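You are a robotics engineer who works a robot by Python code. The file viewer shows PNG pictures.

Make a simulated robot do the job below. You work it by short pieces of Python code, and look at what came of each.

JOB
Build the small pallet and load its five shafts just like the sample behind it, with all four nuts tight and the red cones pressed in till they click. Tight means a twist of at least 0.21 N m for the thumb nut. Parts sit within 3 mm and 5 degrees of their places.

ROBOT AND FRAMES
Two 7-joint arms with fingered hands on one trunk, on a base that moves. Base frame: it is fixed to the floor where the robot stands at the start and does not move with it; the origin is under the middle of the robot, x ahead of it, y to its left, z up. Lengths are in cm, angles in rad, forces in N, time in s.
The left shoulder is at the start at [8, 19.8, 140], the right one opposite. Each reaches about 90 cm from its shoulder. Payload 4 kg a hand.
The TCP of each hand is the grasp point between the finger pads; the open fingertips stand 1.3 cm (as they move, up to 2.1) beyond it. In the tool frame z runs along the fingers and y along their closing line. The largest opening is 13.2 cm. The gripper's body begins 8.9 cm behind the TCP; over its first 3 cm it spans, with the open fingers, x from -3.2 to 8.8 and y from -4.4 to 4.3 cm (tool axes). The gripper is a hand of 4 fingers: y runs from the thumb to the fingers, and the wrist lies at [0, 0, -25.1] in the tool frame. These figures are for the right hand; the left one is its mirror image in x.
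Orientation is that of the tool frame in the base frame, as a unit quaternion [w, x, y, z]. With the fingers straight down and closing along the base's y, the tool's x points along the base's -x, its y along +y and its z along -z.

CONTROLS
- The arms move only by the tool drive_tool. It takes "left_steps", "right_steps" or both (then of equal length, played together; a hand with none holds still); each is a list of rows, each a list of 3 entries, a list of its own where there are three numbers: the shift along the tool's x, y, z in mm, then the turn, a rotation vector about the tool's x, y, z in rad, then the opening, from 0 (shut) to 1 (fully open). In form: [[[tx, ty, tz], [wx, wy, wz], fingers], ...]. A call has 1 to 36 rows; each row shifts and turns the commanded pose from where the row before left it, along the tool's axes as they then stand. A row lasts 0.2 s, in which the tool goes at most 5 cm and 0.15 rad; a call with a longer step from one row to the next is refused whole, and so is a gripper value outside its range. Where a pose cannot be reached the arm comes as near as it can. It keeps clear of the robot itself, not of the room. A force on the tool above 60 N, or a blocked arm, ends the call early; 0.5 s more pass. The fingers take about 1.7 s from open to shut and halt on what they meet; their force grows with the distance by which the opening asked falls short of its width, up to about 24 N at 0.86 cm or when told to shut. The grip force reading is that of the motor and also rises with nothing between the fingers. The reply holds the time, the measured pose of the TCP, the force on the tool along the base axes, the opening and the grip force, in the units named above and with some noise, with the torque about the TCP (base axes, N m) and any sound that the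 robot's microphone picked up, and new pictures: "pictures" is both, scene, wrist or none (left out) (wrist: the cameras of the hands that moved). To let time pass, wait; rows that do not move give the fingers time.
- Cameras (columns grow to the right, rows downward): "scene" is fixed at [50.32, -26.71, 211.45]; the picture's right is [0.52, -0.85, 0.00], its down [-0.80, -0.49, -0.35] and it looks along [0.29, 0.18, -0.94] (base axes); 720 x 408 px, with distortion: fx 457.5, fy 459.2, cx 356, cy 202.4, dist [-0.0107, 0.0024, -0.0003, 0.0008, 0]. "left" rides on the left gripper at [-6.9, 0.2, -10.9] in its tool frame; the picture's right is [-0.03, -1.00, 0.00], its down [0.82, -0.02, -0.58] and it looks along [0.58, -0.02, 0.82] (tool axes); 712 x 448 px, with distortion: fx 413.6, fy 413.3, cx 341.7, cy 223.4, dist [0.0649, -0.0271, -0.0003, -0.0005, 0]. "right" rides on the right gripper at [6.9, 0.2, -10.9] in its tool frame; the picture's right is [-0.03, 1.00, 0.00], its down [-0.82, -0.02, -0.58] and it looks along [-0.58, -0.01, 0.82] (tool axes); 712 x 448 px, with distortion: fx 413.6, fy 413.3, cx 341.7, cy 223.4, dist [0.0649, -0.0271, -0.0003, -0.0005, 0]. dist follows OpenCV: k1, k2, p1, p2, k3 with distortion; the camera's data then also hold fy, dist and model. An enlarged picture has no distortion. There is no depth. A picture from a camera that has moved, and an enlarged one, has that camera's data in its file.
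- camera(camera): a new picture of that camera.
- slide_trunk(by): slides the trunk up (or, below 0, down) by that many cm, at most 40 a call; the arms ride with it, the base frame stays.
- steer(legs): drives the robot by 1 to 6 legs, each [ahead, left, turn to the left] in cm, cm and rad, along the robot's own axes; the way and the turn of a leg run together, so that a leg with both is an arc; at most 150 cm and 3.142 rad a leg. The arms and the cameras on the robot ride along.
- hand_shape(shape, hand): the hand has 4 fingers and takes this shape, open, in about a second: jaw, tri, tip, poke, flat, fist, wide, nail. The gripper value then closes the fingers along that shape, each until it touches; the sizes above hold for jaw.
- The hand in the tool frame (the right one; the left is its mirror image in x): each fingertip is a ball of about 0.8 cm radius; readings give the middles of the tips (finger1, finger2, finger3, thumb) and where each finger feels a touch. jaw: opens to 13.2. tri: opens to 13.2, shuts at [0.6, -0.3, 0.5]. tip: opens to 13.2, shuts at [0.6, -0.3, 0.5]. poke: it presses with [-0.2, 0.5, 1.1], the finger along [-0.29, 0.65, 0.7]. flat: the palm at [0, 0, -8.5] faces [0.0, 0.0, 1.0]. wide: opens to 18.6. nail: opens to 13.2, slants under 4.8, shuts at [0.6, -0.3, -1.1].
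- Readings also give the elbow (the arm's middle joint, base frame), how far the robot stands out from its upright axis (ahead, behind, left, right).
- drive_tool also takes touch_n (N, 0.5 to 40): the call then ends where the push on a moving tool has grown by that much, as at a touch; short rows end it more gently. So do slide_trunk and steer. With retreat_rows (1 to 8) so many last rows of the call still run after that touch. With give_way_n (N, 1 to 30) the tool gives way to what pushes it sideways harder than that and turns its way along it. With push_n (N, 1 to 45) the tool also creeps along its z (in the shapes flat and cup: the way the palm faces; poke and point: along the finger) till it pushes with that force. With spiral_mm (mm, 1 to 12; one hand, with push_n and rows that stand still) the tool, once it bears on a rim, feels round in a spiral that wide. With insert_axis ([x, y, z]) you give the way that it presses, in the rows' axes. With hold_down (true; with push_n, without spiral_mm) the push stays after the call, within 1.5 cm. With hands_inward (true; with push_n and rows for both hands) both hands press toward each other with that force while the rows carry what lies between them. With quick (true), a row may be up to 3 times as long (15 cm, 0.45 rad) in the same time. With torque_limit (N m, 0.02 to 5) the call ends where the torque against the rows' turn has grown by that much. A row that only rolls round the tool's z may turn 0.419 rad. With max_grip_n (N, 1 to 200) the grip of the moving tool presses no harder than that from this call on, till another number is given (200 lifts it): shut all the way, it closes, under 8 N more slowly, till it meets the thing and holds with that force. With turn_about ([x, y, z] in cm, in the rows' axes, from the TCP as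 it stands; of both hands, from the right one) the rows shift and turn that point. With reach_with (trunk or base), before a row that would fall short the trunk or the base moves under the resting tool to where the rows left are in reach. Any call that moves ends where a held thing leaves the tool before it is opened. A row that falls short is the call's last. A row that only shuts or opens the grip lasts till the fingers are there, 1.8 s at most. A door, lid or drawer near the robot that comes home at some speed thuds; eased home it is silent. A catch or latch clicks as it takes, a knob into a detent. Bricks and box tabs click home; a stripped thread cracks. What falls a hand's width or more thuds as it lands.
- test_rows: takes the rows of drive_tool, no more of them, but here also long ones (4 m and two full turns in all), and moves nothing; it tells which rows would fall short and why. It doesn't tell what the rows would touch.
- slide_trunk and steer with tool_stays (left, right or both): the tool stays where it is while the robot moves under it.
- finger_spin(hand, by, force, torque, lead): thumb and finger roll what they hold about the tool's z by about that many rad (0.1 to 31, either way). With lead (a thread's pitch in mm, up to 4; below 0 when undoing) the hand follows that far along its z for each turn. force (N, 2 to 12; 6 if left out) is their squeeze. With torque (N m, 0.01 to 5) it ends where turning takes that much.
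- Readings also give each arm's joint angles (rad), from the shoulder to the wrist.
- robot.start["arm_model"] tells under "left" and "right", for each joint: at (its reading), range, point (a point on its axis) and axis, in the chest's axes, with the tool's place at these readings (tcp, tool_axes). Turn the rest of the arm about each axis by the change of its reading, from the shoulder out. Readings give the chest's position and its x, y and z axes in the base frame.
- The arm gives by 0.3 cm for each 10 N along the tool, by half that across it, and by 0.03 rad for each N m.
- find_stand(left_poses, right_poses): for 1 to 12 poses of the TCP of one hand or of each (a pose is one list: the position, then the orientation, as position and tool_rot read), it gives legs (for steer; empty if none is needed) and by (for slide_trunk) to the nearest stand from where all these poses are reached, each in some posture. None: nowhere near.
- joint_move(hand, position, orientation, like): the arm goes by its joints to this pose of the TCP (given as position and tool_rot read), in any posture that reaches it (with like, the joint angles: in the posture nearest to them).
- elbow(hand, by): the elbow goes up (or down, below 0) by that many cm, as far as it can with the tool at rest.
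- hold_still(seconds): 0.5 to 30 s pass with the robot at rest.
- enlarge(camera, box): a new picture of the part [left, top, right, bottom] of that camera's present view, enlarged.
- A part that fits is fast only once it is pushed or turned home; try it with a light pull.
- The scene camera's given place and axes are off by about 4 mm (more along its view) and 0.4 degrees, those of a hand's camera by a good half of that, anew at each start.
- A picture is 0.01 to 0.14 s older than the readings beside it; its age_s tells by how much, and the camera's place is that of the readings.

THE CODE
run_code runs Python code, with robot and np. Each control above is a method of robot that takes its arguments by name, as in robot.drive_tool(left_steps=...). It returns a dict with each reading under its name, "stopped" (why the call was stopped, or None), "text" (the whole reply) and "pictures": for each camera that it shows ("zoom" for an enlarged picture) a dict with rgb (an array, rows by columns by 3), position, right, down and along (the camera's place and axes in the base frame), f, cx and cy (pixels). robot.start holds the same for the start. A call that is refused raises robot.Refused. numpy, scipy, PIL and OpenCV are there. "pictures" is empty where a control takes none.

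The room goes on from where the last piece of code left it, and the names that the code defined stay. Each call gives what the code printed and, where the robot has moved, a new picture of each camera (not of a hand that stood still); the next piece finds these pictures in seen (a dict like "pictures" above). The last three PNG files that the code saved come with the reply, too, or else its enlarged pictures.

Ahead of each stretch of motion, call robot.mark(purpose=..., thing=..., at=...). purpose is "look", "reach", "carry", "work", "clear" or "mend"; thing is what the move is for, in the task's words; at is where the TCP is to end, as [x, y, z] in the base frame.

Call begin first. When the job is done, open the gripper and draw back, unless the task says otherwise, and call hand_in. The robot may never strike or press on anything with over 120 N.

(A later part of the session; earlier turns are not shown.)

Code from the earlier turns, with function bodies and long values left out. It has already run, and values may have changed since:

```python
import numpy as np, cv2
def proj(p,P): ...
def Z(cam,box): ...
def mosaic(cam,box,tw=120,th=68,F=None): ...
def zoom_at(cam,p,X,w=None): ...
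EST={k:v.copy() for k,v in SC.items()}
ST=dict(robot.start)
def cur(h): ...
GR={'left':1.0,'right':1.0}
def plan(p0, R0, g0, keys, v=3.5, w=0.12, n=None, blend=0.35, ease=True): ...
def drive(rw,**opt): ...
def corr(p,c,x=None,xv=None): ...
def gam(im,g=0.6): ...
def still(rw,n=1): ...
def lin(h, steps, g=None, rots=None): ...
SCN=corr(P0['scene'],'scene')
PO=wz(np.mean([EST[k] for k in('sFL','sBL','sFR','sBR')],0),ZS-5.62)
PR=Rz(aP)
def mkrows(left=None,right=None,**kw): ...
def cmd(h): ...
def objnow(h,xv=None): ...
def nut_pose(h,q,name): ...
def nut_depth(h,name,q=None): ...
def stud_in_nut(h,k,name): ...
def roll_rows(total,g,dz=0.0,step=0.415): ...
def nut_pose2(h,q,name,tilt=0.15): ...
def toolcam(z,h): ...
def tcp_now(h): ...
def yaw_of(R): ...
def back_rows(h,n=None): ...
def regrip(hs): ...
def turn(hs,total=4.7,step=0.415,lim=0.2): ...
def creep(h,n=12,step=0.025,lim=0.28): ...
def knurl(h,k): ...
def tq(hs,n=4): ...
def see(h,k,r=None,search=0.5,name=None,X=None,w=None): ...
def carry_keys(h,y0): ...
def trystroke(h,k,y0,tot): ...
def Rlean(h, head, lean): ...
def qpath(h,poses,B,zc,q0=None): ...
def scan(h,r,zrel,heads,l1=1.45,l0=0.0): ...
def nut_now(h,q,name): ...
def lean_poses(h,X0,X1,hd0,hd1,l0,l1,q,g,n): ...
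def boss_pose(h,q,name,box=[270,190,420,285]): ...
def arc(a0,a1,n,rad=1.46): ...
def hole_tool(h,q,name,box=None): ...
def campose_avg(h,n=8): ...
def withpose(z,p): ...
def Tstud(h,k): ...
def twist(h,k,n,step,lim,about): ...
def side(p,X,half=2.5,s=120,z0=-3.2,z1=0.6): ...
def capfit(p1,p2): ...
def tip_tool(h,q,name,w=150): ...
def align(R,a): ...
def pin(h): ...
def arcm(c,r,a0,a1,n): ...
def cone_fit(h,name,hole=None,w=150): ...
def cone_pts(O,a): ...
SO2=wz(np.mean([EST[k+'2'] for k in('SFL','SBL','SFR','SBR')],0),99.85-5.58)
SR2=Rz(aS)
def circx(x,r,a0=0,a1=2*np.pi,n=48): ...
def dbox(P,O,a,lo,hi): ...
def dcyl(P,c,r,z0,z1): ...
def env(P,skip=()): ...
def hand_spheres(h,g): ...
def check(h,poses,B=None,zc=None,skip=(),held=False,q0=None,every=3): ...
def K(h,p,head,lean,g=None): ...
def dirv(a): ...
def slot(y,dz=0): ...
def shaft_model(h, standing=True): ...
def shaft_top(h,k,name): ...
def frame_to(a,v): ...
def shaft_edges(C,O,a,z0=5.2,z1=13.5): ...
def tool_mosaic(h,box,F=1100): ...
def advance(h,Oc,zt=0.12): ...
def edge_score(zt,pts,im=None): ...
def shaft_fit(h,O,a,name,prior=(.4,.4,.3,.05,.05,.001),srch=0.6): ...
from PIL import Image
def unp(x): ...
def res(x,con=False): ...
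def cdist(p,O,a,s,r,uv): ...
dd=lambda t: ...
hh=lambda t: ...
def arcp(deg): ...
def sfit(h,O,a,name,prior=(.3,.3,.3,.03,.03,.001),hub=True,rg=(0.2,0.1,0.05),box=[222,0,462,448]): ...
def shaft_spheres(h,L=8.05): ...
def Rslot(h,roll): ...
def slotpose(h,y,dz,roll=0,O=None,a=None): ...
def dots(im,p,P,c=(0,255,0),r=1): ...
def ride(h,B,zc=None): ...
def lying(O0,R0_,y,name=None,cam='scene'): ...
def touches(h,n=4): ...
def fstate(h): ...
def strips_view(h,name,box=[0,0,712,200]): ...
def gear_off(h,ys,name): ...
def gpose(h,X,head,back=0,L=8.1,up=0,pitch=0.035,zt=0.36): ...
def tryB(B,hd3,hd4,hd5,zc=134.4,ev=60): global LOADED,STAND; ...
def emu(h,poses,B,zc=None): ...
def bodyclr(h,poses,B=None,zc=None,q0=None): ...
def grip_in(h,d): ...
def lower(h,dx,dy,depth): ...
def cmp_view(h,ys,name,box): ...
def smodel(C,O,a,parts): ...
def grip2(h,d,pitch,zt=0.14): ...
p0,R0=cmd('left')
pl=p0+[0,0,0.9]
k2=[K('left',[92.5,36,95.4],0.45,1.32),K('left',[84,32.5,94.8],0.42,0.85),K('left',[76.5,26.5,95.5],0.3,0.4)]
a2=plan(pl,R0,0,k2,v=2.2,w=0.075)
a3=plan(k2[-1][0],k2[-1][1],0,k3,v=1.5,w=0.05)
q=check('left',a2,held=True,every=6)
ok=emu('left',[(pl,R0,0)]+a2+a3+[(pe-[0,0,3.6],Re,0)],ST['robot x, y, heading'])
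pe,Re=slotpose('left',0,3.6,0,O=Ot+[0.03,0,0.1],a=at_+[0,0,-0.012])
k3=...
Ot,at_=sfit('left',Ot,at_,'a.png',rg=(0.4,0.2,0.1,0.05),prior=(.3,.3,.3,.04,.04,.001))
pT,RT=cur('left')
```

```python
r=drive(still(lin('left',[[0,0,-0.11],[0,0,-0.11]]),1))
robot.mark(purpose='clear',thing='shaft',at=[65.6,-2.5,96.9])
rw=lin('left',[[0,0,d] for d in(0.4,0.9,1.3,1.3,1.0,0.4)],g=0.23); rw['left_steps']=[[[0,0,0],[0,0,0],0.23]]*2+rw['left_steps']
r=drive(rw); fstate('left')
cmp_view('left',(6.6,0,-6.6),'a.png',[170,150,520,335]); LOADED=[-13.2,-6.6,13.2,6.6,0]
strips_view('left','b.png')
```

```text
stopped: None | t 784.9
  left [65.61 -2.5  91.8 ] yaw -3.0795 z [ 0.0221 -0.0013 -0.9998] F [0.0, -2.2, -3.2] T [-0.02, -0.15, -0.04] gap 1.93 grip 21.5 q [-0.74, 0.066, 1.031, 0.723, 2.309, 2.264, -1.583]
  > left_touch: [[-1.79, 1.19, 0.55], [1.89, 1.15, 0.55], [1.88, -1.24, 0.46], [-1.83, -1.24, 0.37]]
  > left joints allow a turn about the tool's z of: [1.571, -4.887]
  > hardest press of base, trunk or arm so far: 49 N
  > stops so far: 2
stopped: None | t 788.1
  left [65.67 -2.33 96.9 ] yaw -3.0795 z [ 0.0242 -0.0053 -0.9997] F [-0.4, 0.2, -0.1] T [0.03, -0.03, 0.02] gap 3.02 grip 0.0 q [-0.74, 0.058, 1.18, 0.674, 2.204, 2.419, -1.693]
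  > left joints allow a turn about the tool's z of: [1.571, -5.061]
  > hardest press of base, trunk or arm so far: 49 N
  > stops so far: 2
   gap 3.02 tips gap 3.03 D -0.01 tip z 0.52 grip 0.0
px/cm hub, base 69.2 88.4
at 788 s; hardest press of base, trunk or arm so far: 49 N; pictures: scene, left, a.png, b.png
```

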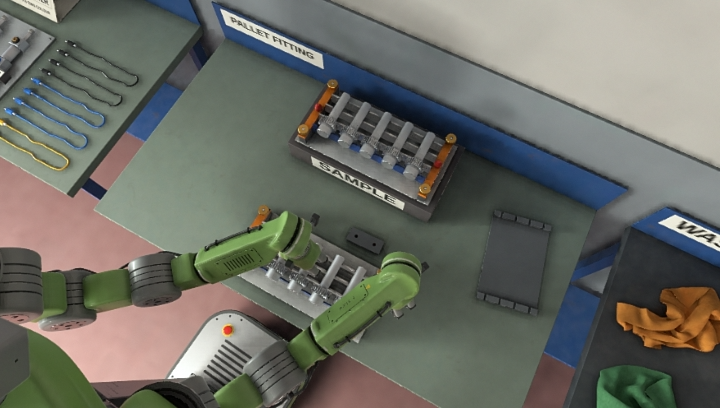

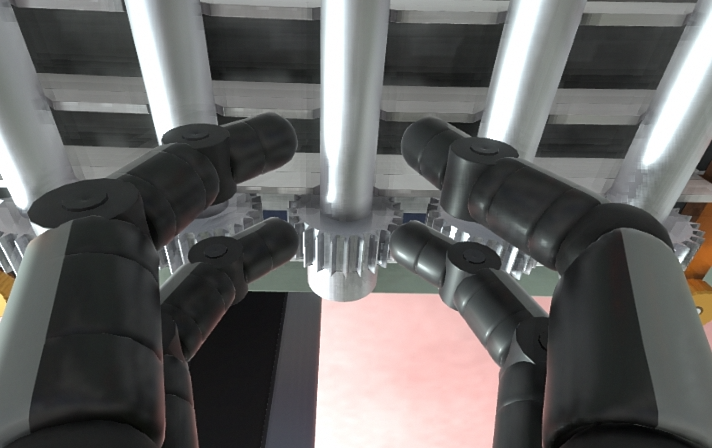

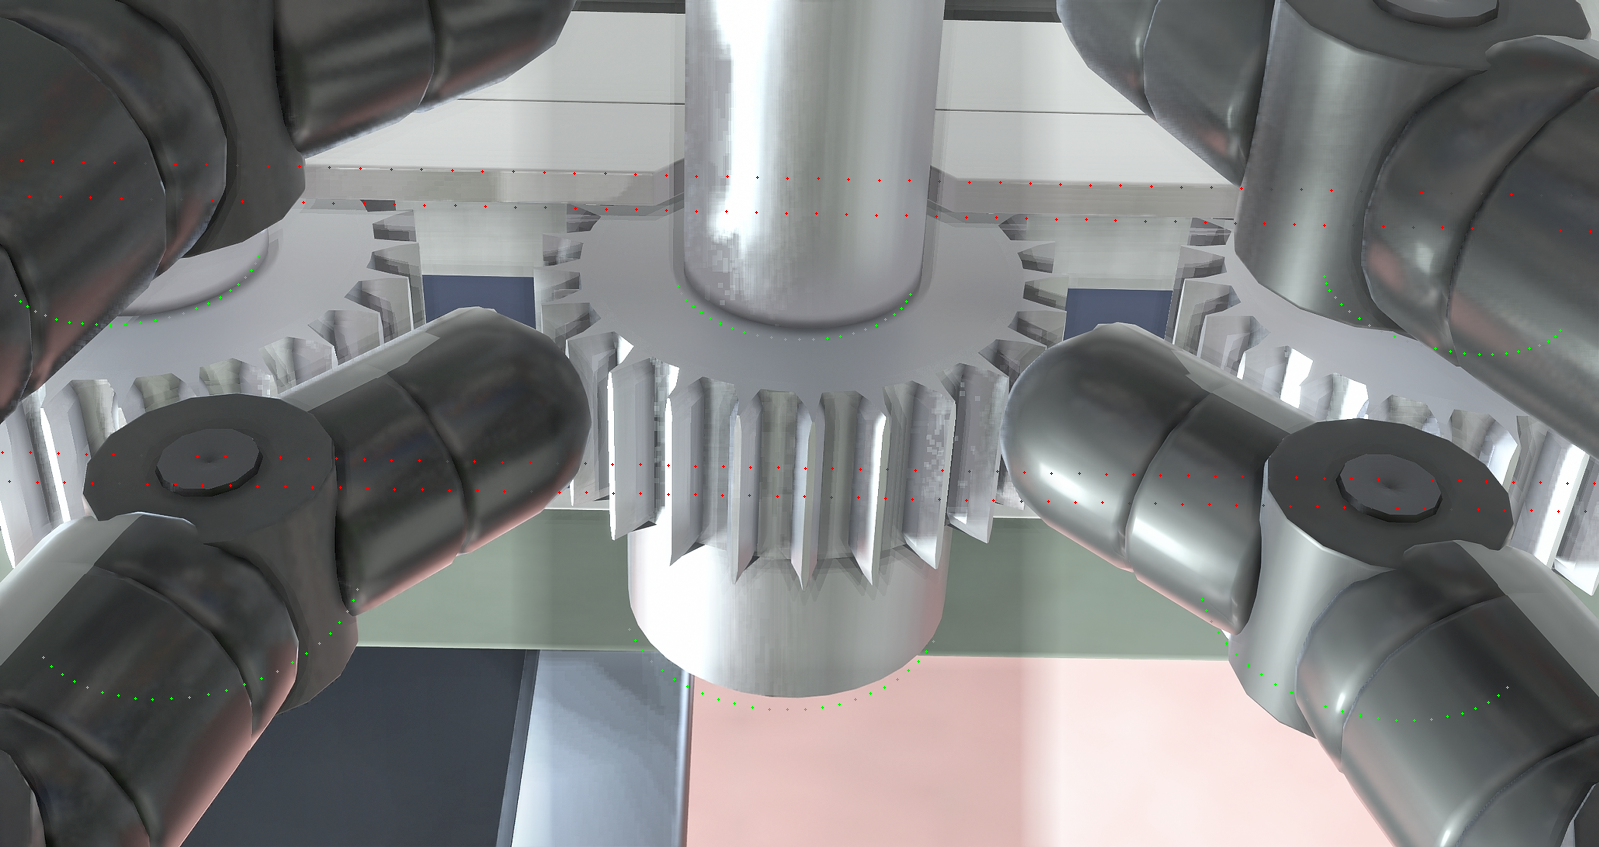

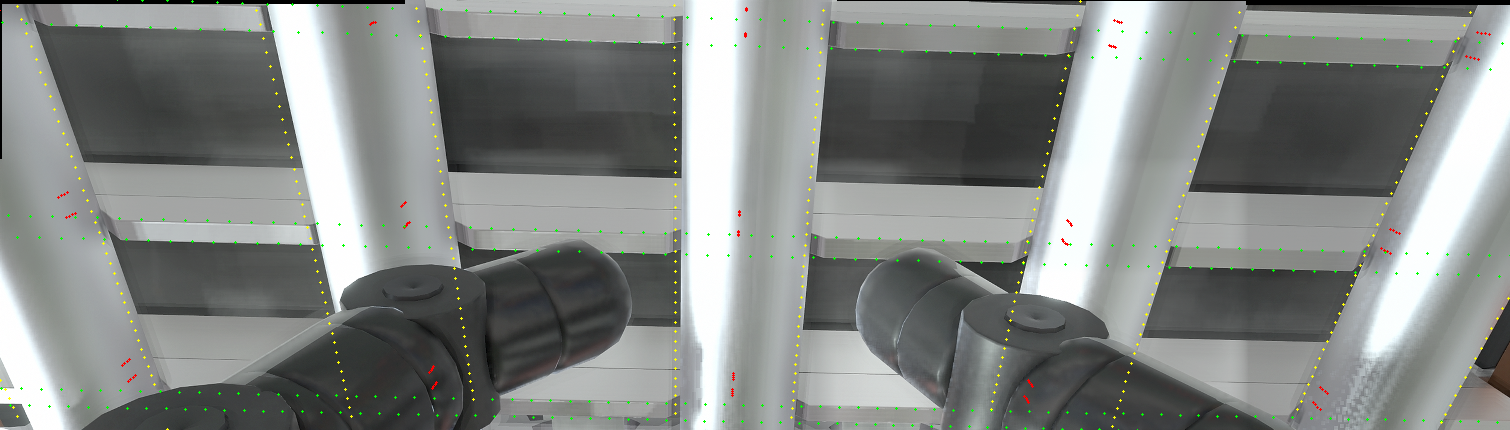

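```python
pl_,Rl_=cmd('left'); pr_,Rr_=cmd('right')
kl=[(pl_+[1.5,4,1.6],Rl_,0.35),K('left',[72,20,98.5],0.2,0.08,0.75),K('left',[74,39,98],0.35,0.08,1.0)]
kr=[(pr_+[0,-3,1.5],Rr_,0.35),K('right',[67,-37,97.5],-0.6,0.05,0.7),K('right',[61,-47,97.5],-0.85,0.05,1.0)]
rw=mkrows(left=kl,right=kr,v=3.2); N=len(rw['left_steps'])
al=plan(pl_,Rl_,GR['left'],kl,n=N); ar=plan(pr_,Rr_,GR['right'],kr,n=N)
check('left',al,every=40); bodyclr('left',al); check('right',ar,every=40); bodyclr('right',ar)
t=robot.test_rows(**rw)['text']; print(t)
```

```text
left n 16 ik err 0.001 max dq 0.07 {'pallet': (3.9, 0, 0), 'slot-7': (3.1, 0, 5), 'slot13': (3.7, 6, 5), 'slot7': (2.3, 0, 0), 'slot0': (2.3, 0, 5)}
    0 [-0.72  0.05  1.19  0.67  2.2   2.43 -1.72] 0.001
    15 [ 0.19 -0.2   1.43  0.7   2.25  2.35 -2.29] 0.001
   upper arm: min 20.2 at 13 [  3.8  19.3 -16.3] first 22.1 last [  4.5  19.1 -16.4]
right n 16 ik err 0.001 max dq 0.04 {'pallet': (2.5, 0, 15), 'slot-13': (4.1, 0, 16)}
    0 [ 0.39 -0.23  1.5   0.56  2.29  2.31 -2.41] 0.0
    15 [ 0.87  0.03  1.35  0.47  2.33  2.25 -2.4 ] 0.0
   upper arm: min 19.5 at 0 [  4.3  18.3 -16.3] first 19.5 last [  8.2  20.1 -16.8]
every row is in reach
left fingertips at the last pose, as now bent (base frame): [[75.0, 41.8, 97.6], [71.6, 40.5, 97.3], [73.2, 36.2, 97.3], [76.6, 37.4, 97.6]]
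right fingertips at the last pose, as now bent (base frame): [[60.1, -50.1, 97.1], [57.7, -47.4, 96.9], [61.8, -43.9, 96.8], [64.2, -46.6, 97.1]]
at 788 s; hardest press of base, trunk or arm so far: 49 N; pictures: scene
```

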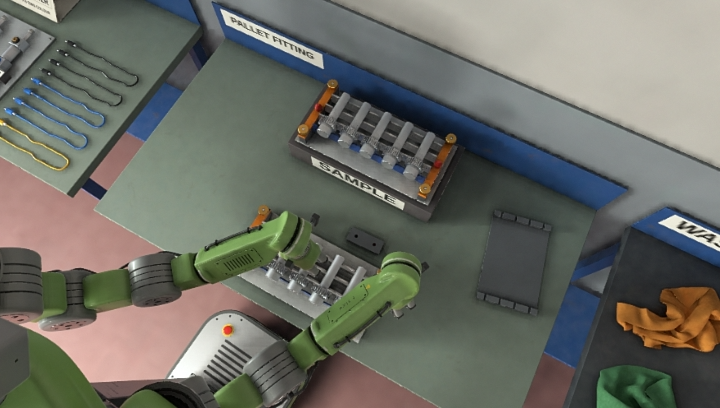

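```python
robot.mark(purpose='clear',thing='pallet',at=[74,39,98])
r=drive(rw)
for y in(-13.2,-6.6,0,6.6,13.2): lying(PO,PR,y)
print('sample')
for y in(-13.2,-6.6,0,6.6,13.2): lying(SO2,SR2,y)
for k in('sFR','sBR','sFL','sBL'): see('scene',k,r=0.3,X=EST[k],search=0.3)
a=Z('scene',[215,195,405,350]); b=Z('scene',[280,70,470,225])
Image.fromarray(gam(corr(mosaic('scene',[215,195,405,350],tw=100,th=57,F=3000),'scene')['rgb'],0.85)).save('a.png')
Image.fromarray(gam(corr(mosaic('scene',[280,70,470,225],tw=100,th=57,F=3000),'scene')['rgb'],0.85)).save('b.png')
```

```text
stopped: None | t 792.5
  left [74.11 39.03 97.89] yaw -2.7897 z [ 0.0759  0.0297 -0.9967] F [0.0, -0.2, -0.4] T [-0.01, 0.02, -0.03] gap 13.17 grip 0.1 q [0.187, -0.215, 1.436, 0.719, 2.239, 2.367, -2.295]
  right [ 61.02 -47.    97.43] yaw -0.8513 z [ 0.0316 -0.0319 -0.999 ] F [-0.1, 1.1, 0.0] T [-0.05, 0.01, 0.03] gap 13.17 grip 0.1 q [0.873, 0.031, 1.346, 0.473, 2.328, 2.265, -2.414]
  > left joints allow a turn about the tool's z of: [0.698, -5.585]
  > right joints allow a turn about the tool's z of: [5.76, -0.698]
  > hardest press of base, trunk or arm so far: 49 N
  > stops so far: 2
y -13.2 centre [  0.   -13.17   5.22] axis [ 1.    -0.008 -0.001]
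y -6.6 centre [-0.04 -6.58  5.22] axis [ 1.    -0.007 -0.001]
y 0 centre [0.07 0.01 5.22] axis [ 1.    -0.007 -0.001]
y 6.6 centre [0.04 6.59 5.22] axis [ 1.    -0.006 -0.002]
y 13.2 centre [-0.17 13.18  5.21] axis [ 1.    -0.006 -0.002]
sample
y -13.2 centre [-1.000e-02 -1.318e+01  5.220e+00] axis [ 1.    -0.002  0.   ]
y -6.6 centre [ 0.01 -6.59  5.22] axis [ 1.    -0.001 -0.   ]
y 0 centre [ 0.01 -0.    5.22] axis [ 1.    -0.001 -0.   ]
y 6.6 centre [0.01 6.59 5.22] axis [ 1.    -0.001 -0.   ]
y 13.2 centre [-0.   13.18  5.21] axis [ 1.    -0.001  0.   ]
scene sFR [ 57.52 -21.54  91.87] [-0.02 -0.    0.  ] 0.303
scene sBR [ 74.06 -20.54  91.86] [-0.03 -0.01  0.  ] 0.304
scene sFL [55.3  15.35 91.87] [0.02 0.01 0.  ] 0.312
scene sBL [71.82 16.35 91.86] [-0.04  0.01  0.  ] 0.319
at 793 s; hardest press of base, trunk or arm so far: 49 N; pictures: scene, right, left, a.png, b.png
```

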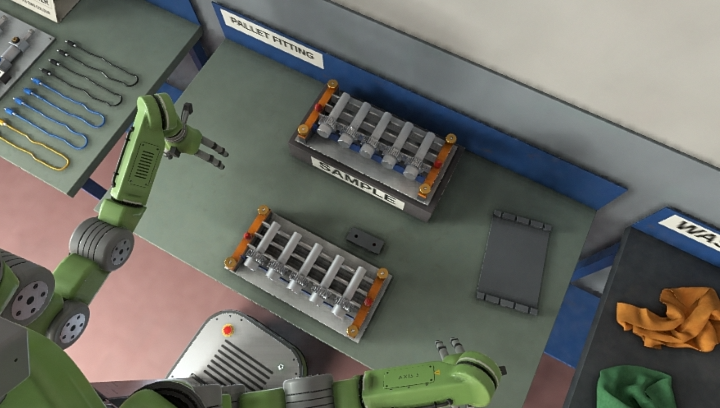

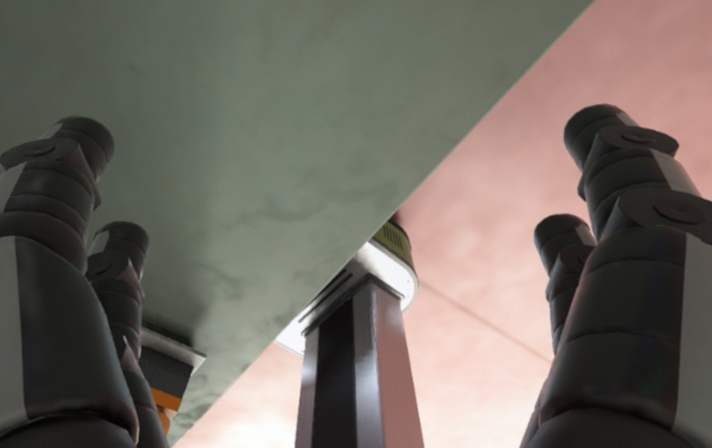

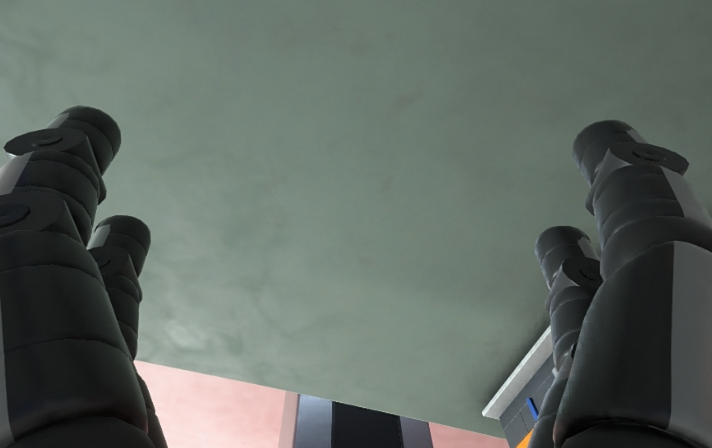

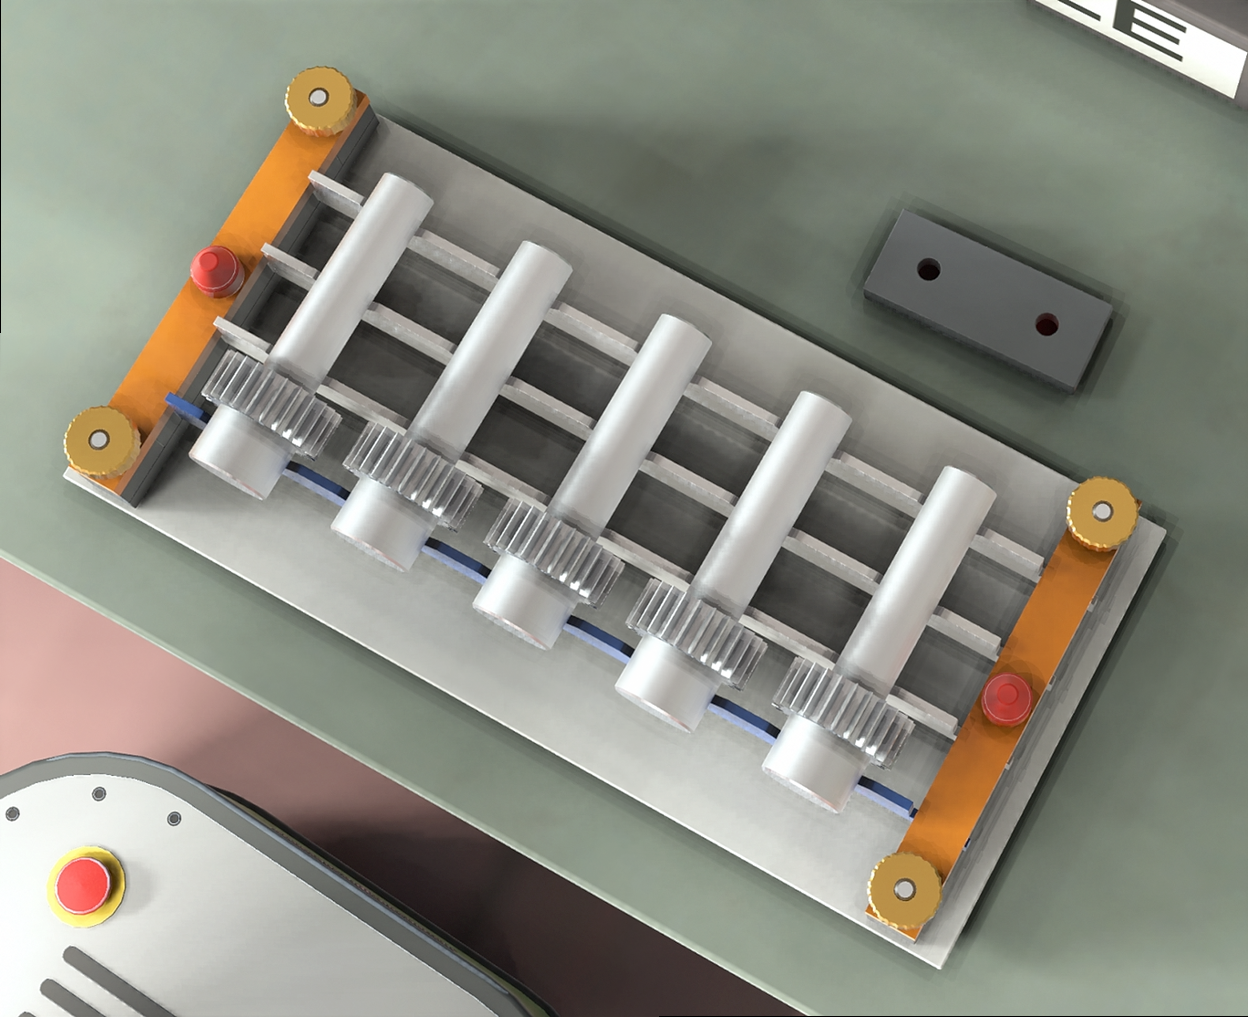

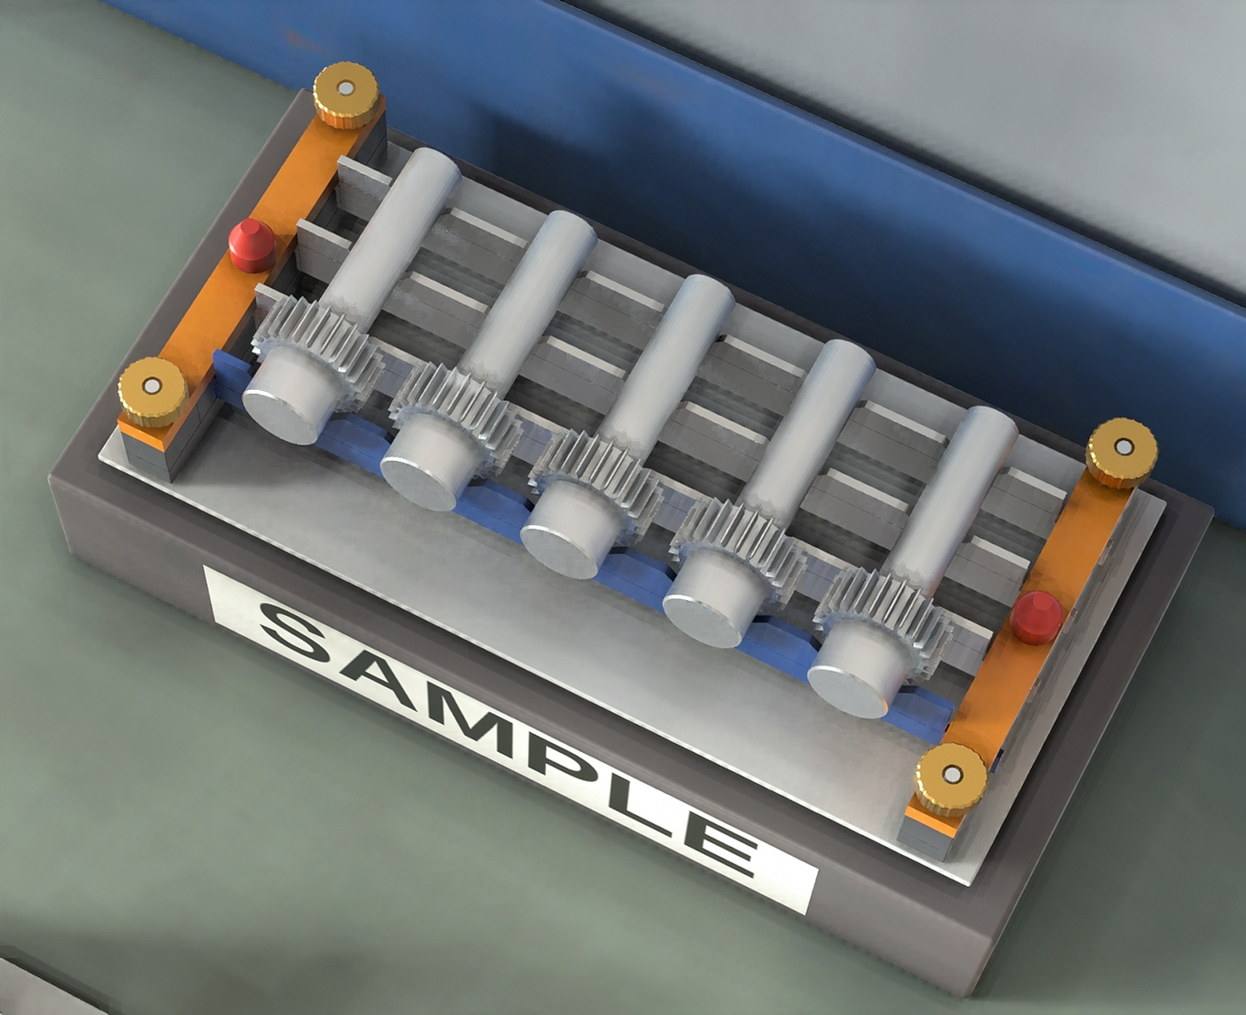

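```python
def stripchk(O0,R0_,tag):
    ims=[]
    for yc in(15.5,-15.5):
        z=corr(zoom_at('scene',SCN,O0+R0_@np.array([0,yc,5.0]),90),'scene')
        im=rect_=None
        s=45; xs=np.arange(7.5,-7.5,-1/s); ys=np.arange(yc+4.5,yc-4.5,-1/s); XX,YY=np.meshgrid(xs,ys,indexing='ij')
        P=O0+np.stack([XX,YY,np.full_like(XX,5.05)],-1).reshape(-1,3)@R0_.T; uv=proj(z,P).reshape(*XX.shape,2).astype(np.float32)
        im=gam(cv2.remap(z['rgb'],uv[...,0],uv[...,1],cv2.INTER_CUBIC),0.85).copy()
        for x in(-5.4,-1.8,1.8,5.4):
            for dx in(-0.2,0.2):
                for y in np.arange(15.2,17.5,0.3)*np.sign(yc): cv2.circle(im,(int(round((yc+4.5-y)*s)),int(round((7.5-x-dx)*s))),1,(0,255,0),-1)
        ims.append(im)
    return np.hstack(ims)
Image.fromarray(np.hstack([stripchk(PO,PR,'p'),stripchk(SO2,SR2,'s')])).save('a.png')
for k in('mL','mR'): see('scene',k,r=0.43,X=np.array([EST[k][0],EST[k][1],92.47]),search=0.3)
```

```text
scene mL [63.57 15.79 92.47] [ 0.02 -0.01  0.  ] 0.385
scene mR [ 65.81 -21.09  92.47] [-0.05  0.    0.  ] 0.42
at 793 s; hardest press of base, trunk or arm so far: 49 N; pictures: a.png
```

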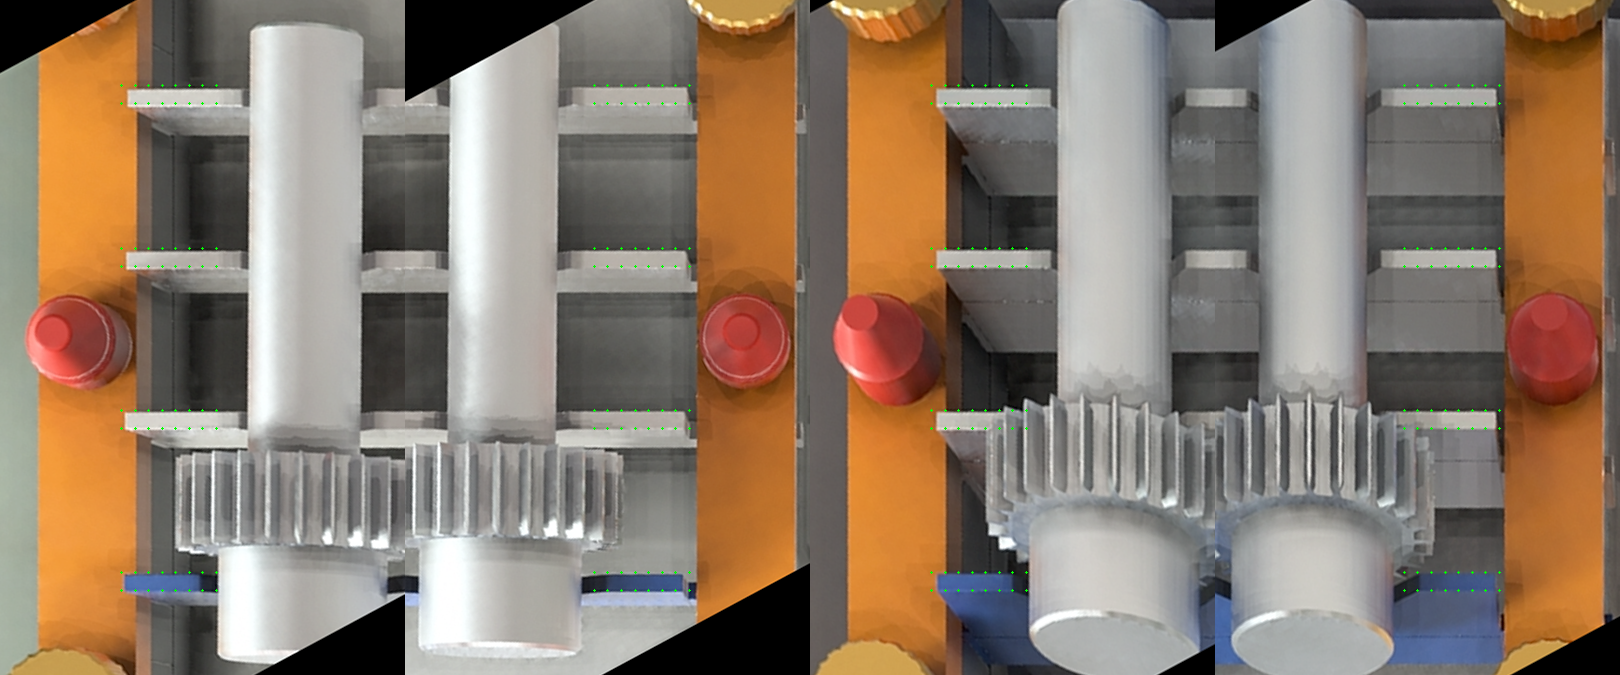

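```python
r = robot.camera(camera="scene")
from PIL import Image
im = Image.fromarray(r["pictures"]["scene"]["rgb"].astype("uint8"))
im = im.resize((im.width*2, im.height*2), Image.LANCZOS)
im.save("final_scene.png")
print(r["text"][:600])
```

```text
taken
at 793 s; hardest press of base, trunk or arm so far: 49 N; pictures: final_scene.png
```

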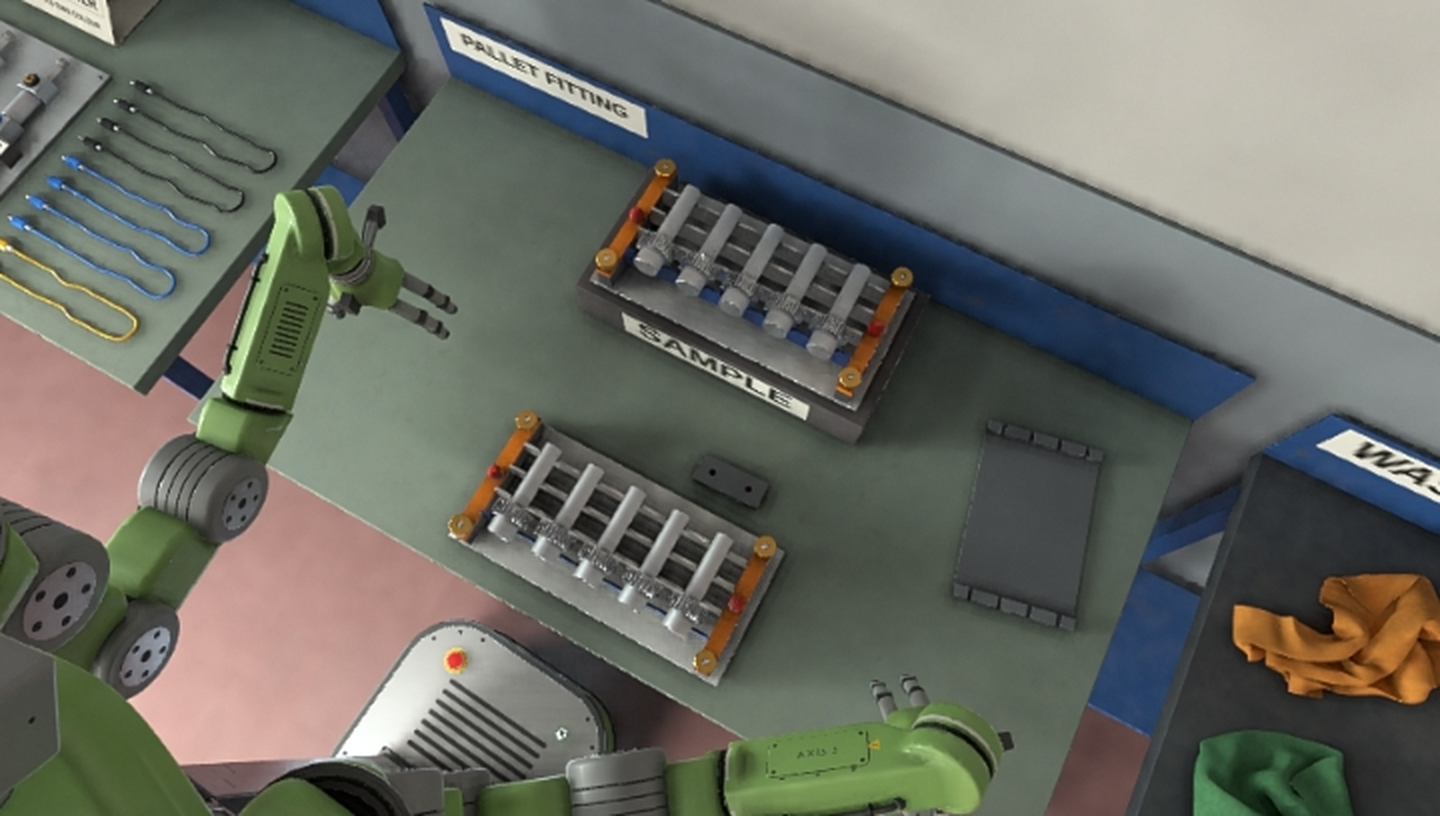

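```python
a = robot.enlarge(camera="scene", box=[285,70,475,225])
Image.fromarray(a["pictures"]["zoom"]["rgb"].astype("uint8")).save("final_sample.png")
b = robot.enlarge(camera="scene", box=[212,195,402,350])
Image.fromarray(b["pictures"]["zoom"]["rgb"].astype("uint8")).save("final_built.png")
```

```text
at 793 s; hardest press of base, trunk or arm so far: 49 N; pictures: final_sample.png, final_built.png
```

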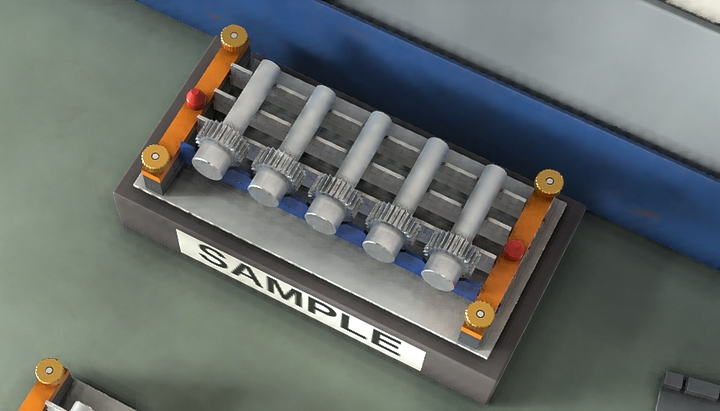

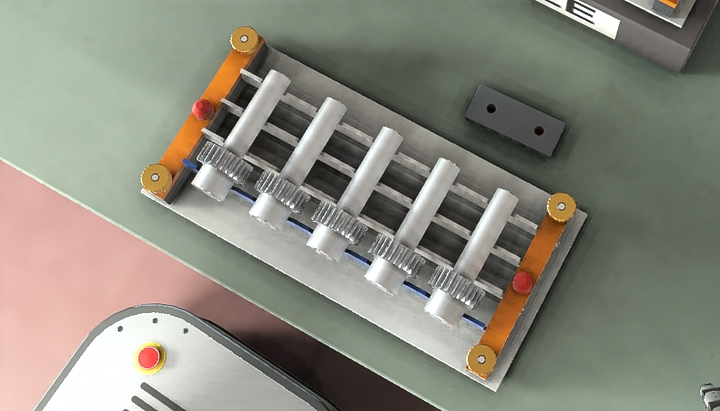

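Request:
hand_in()

```text
Handed in.
```

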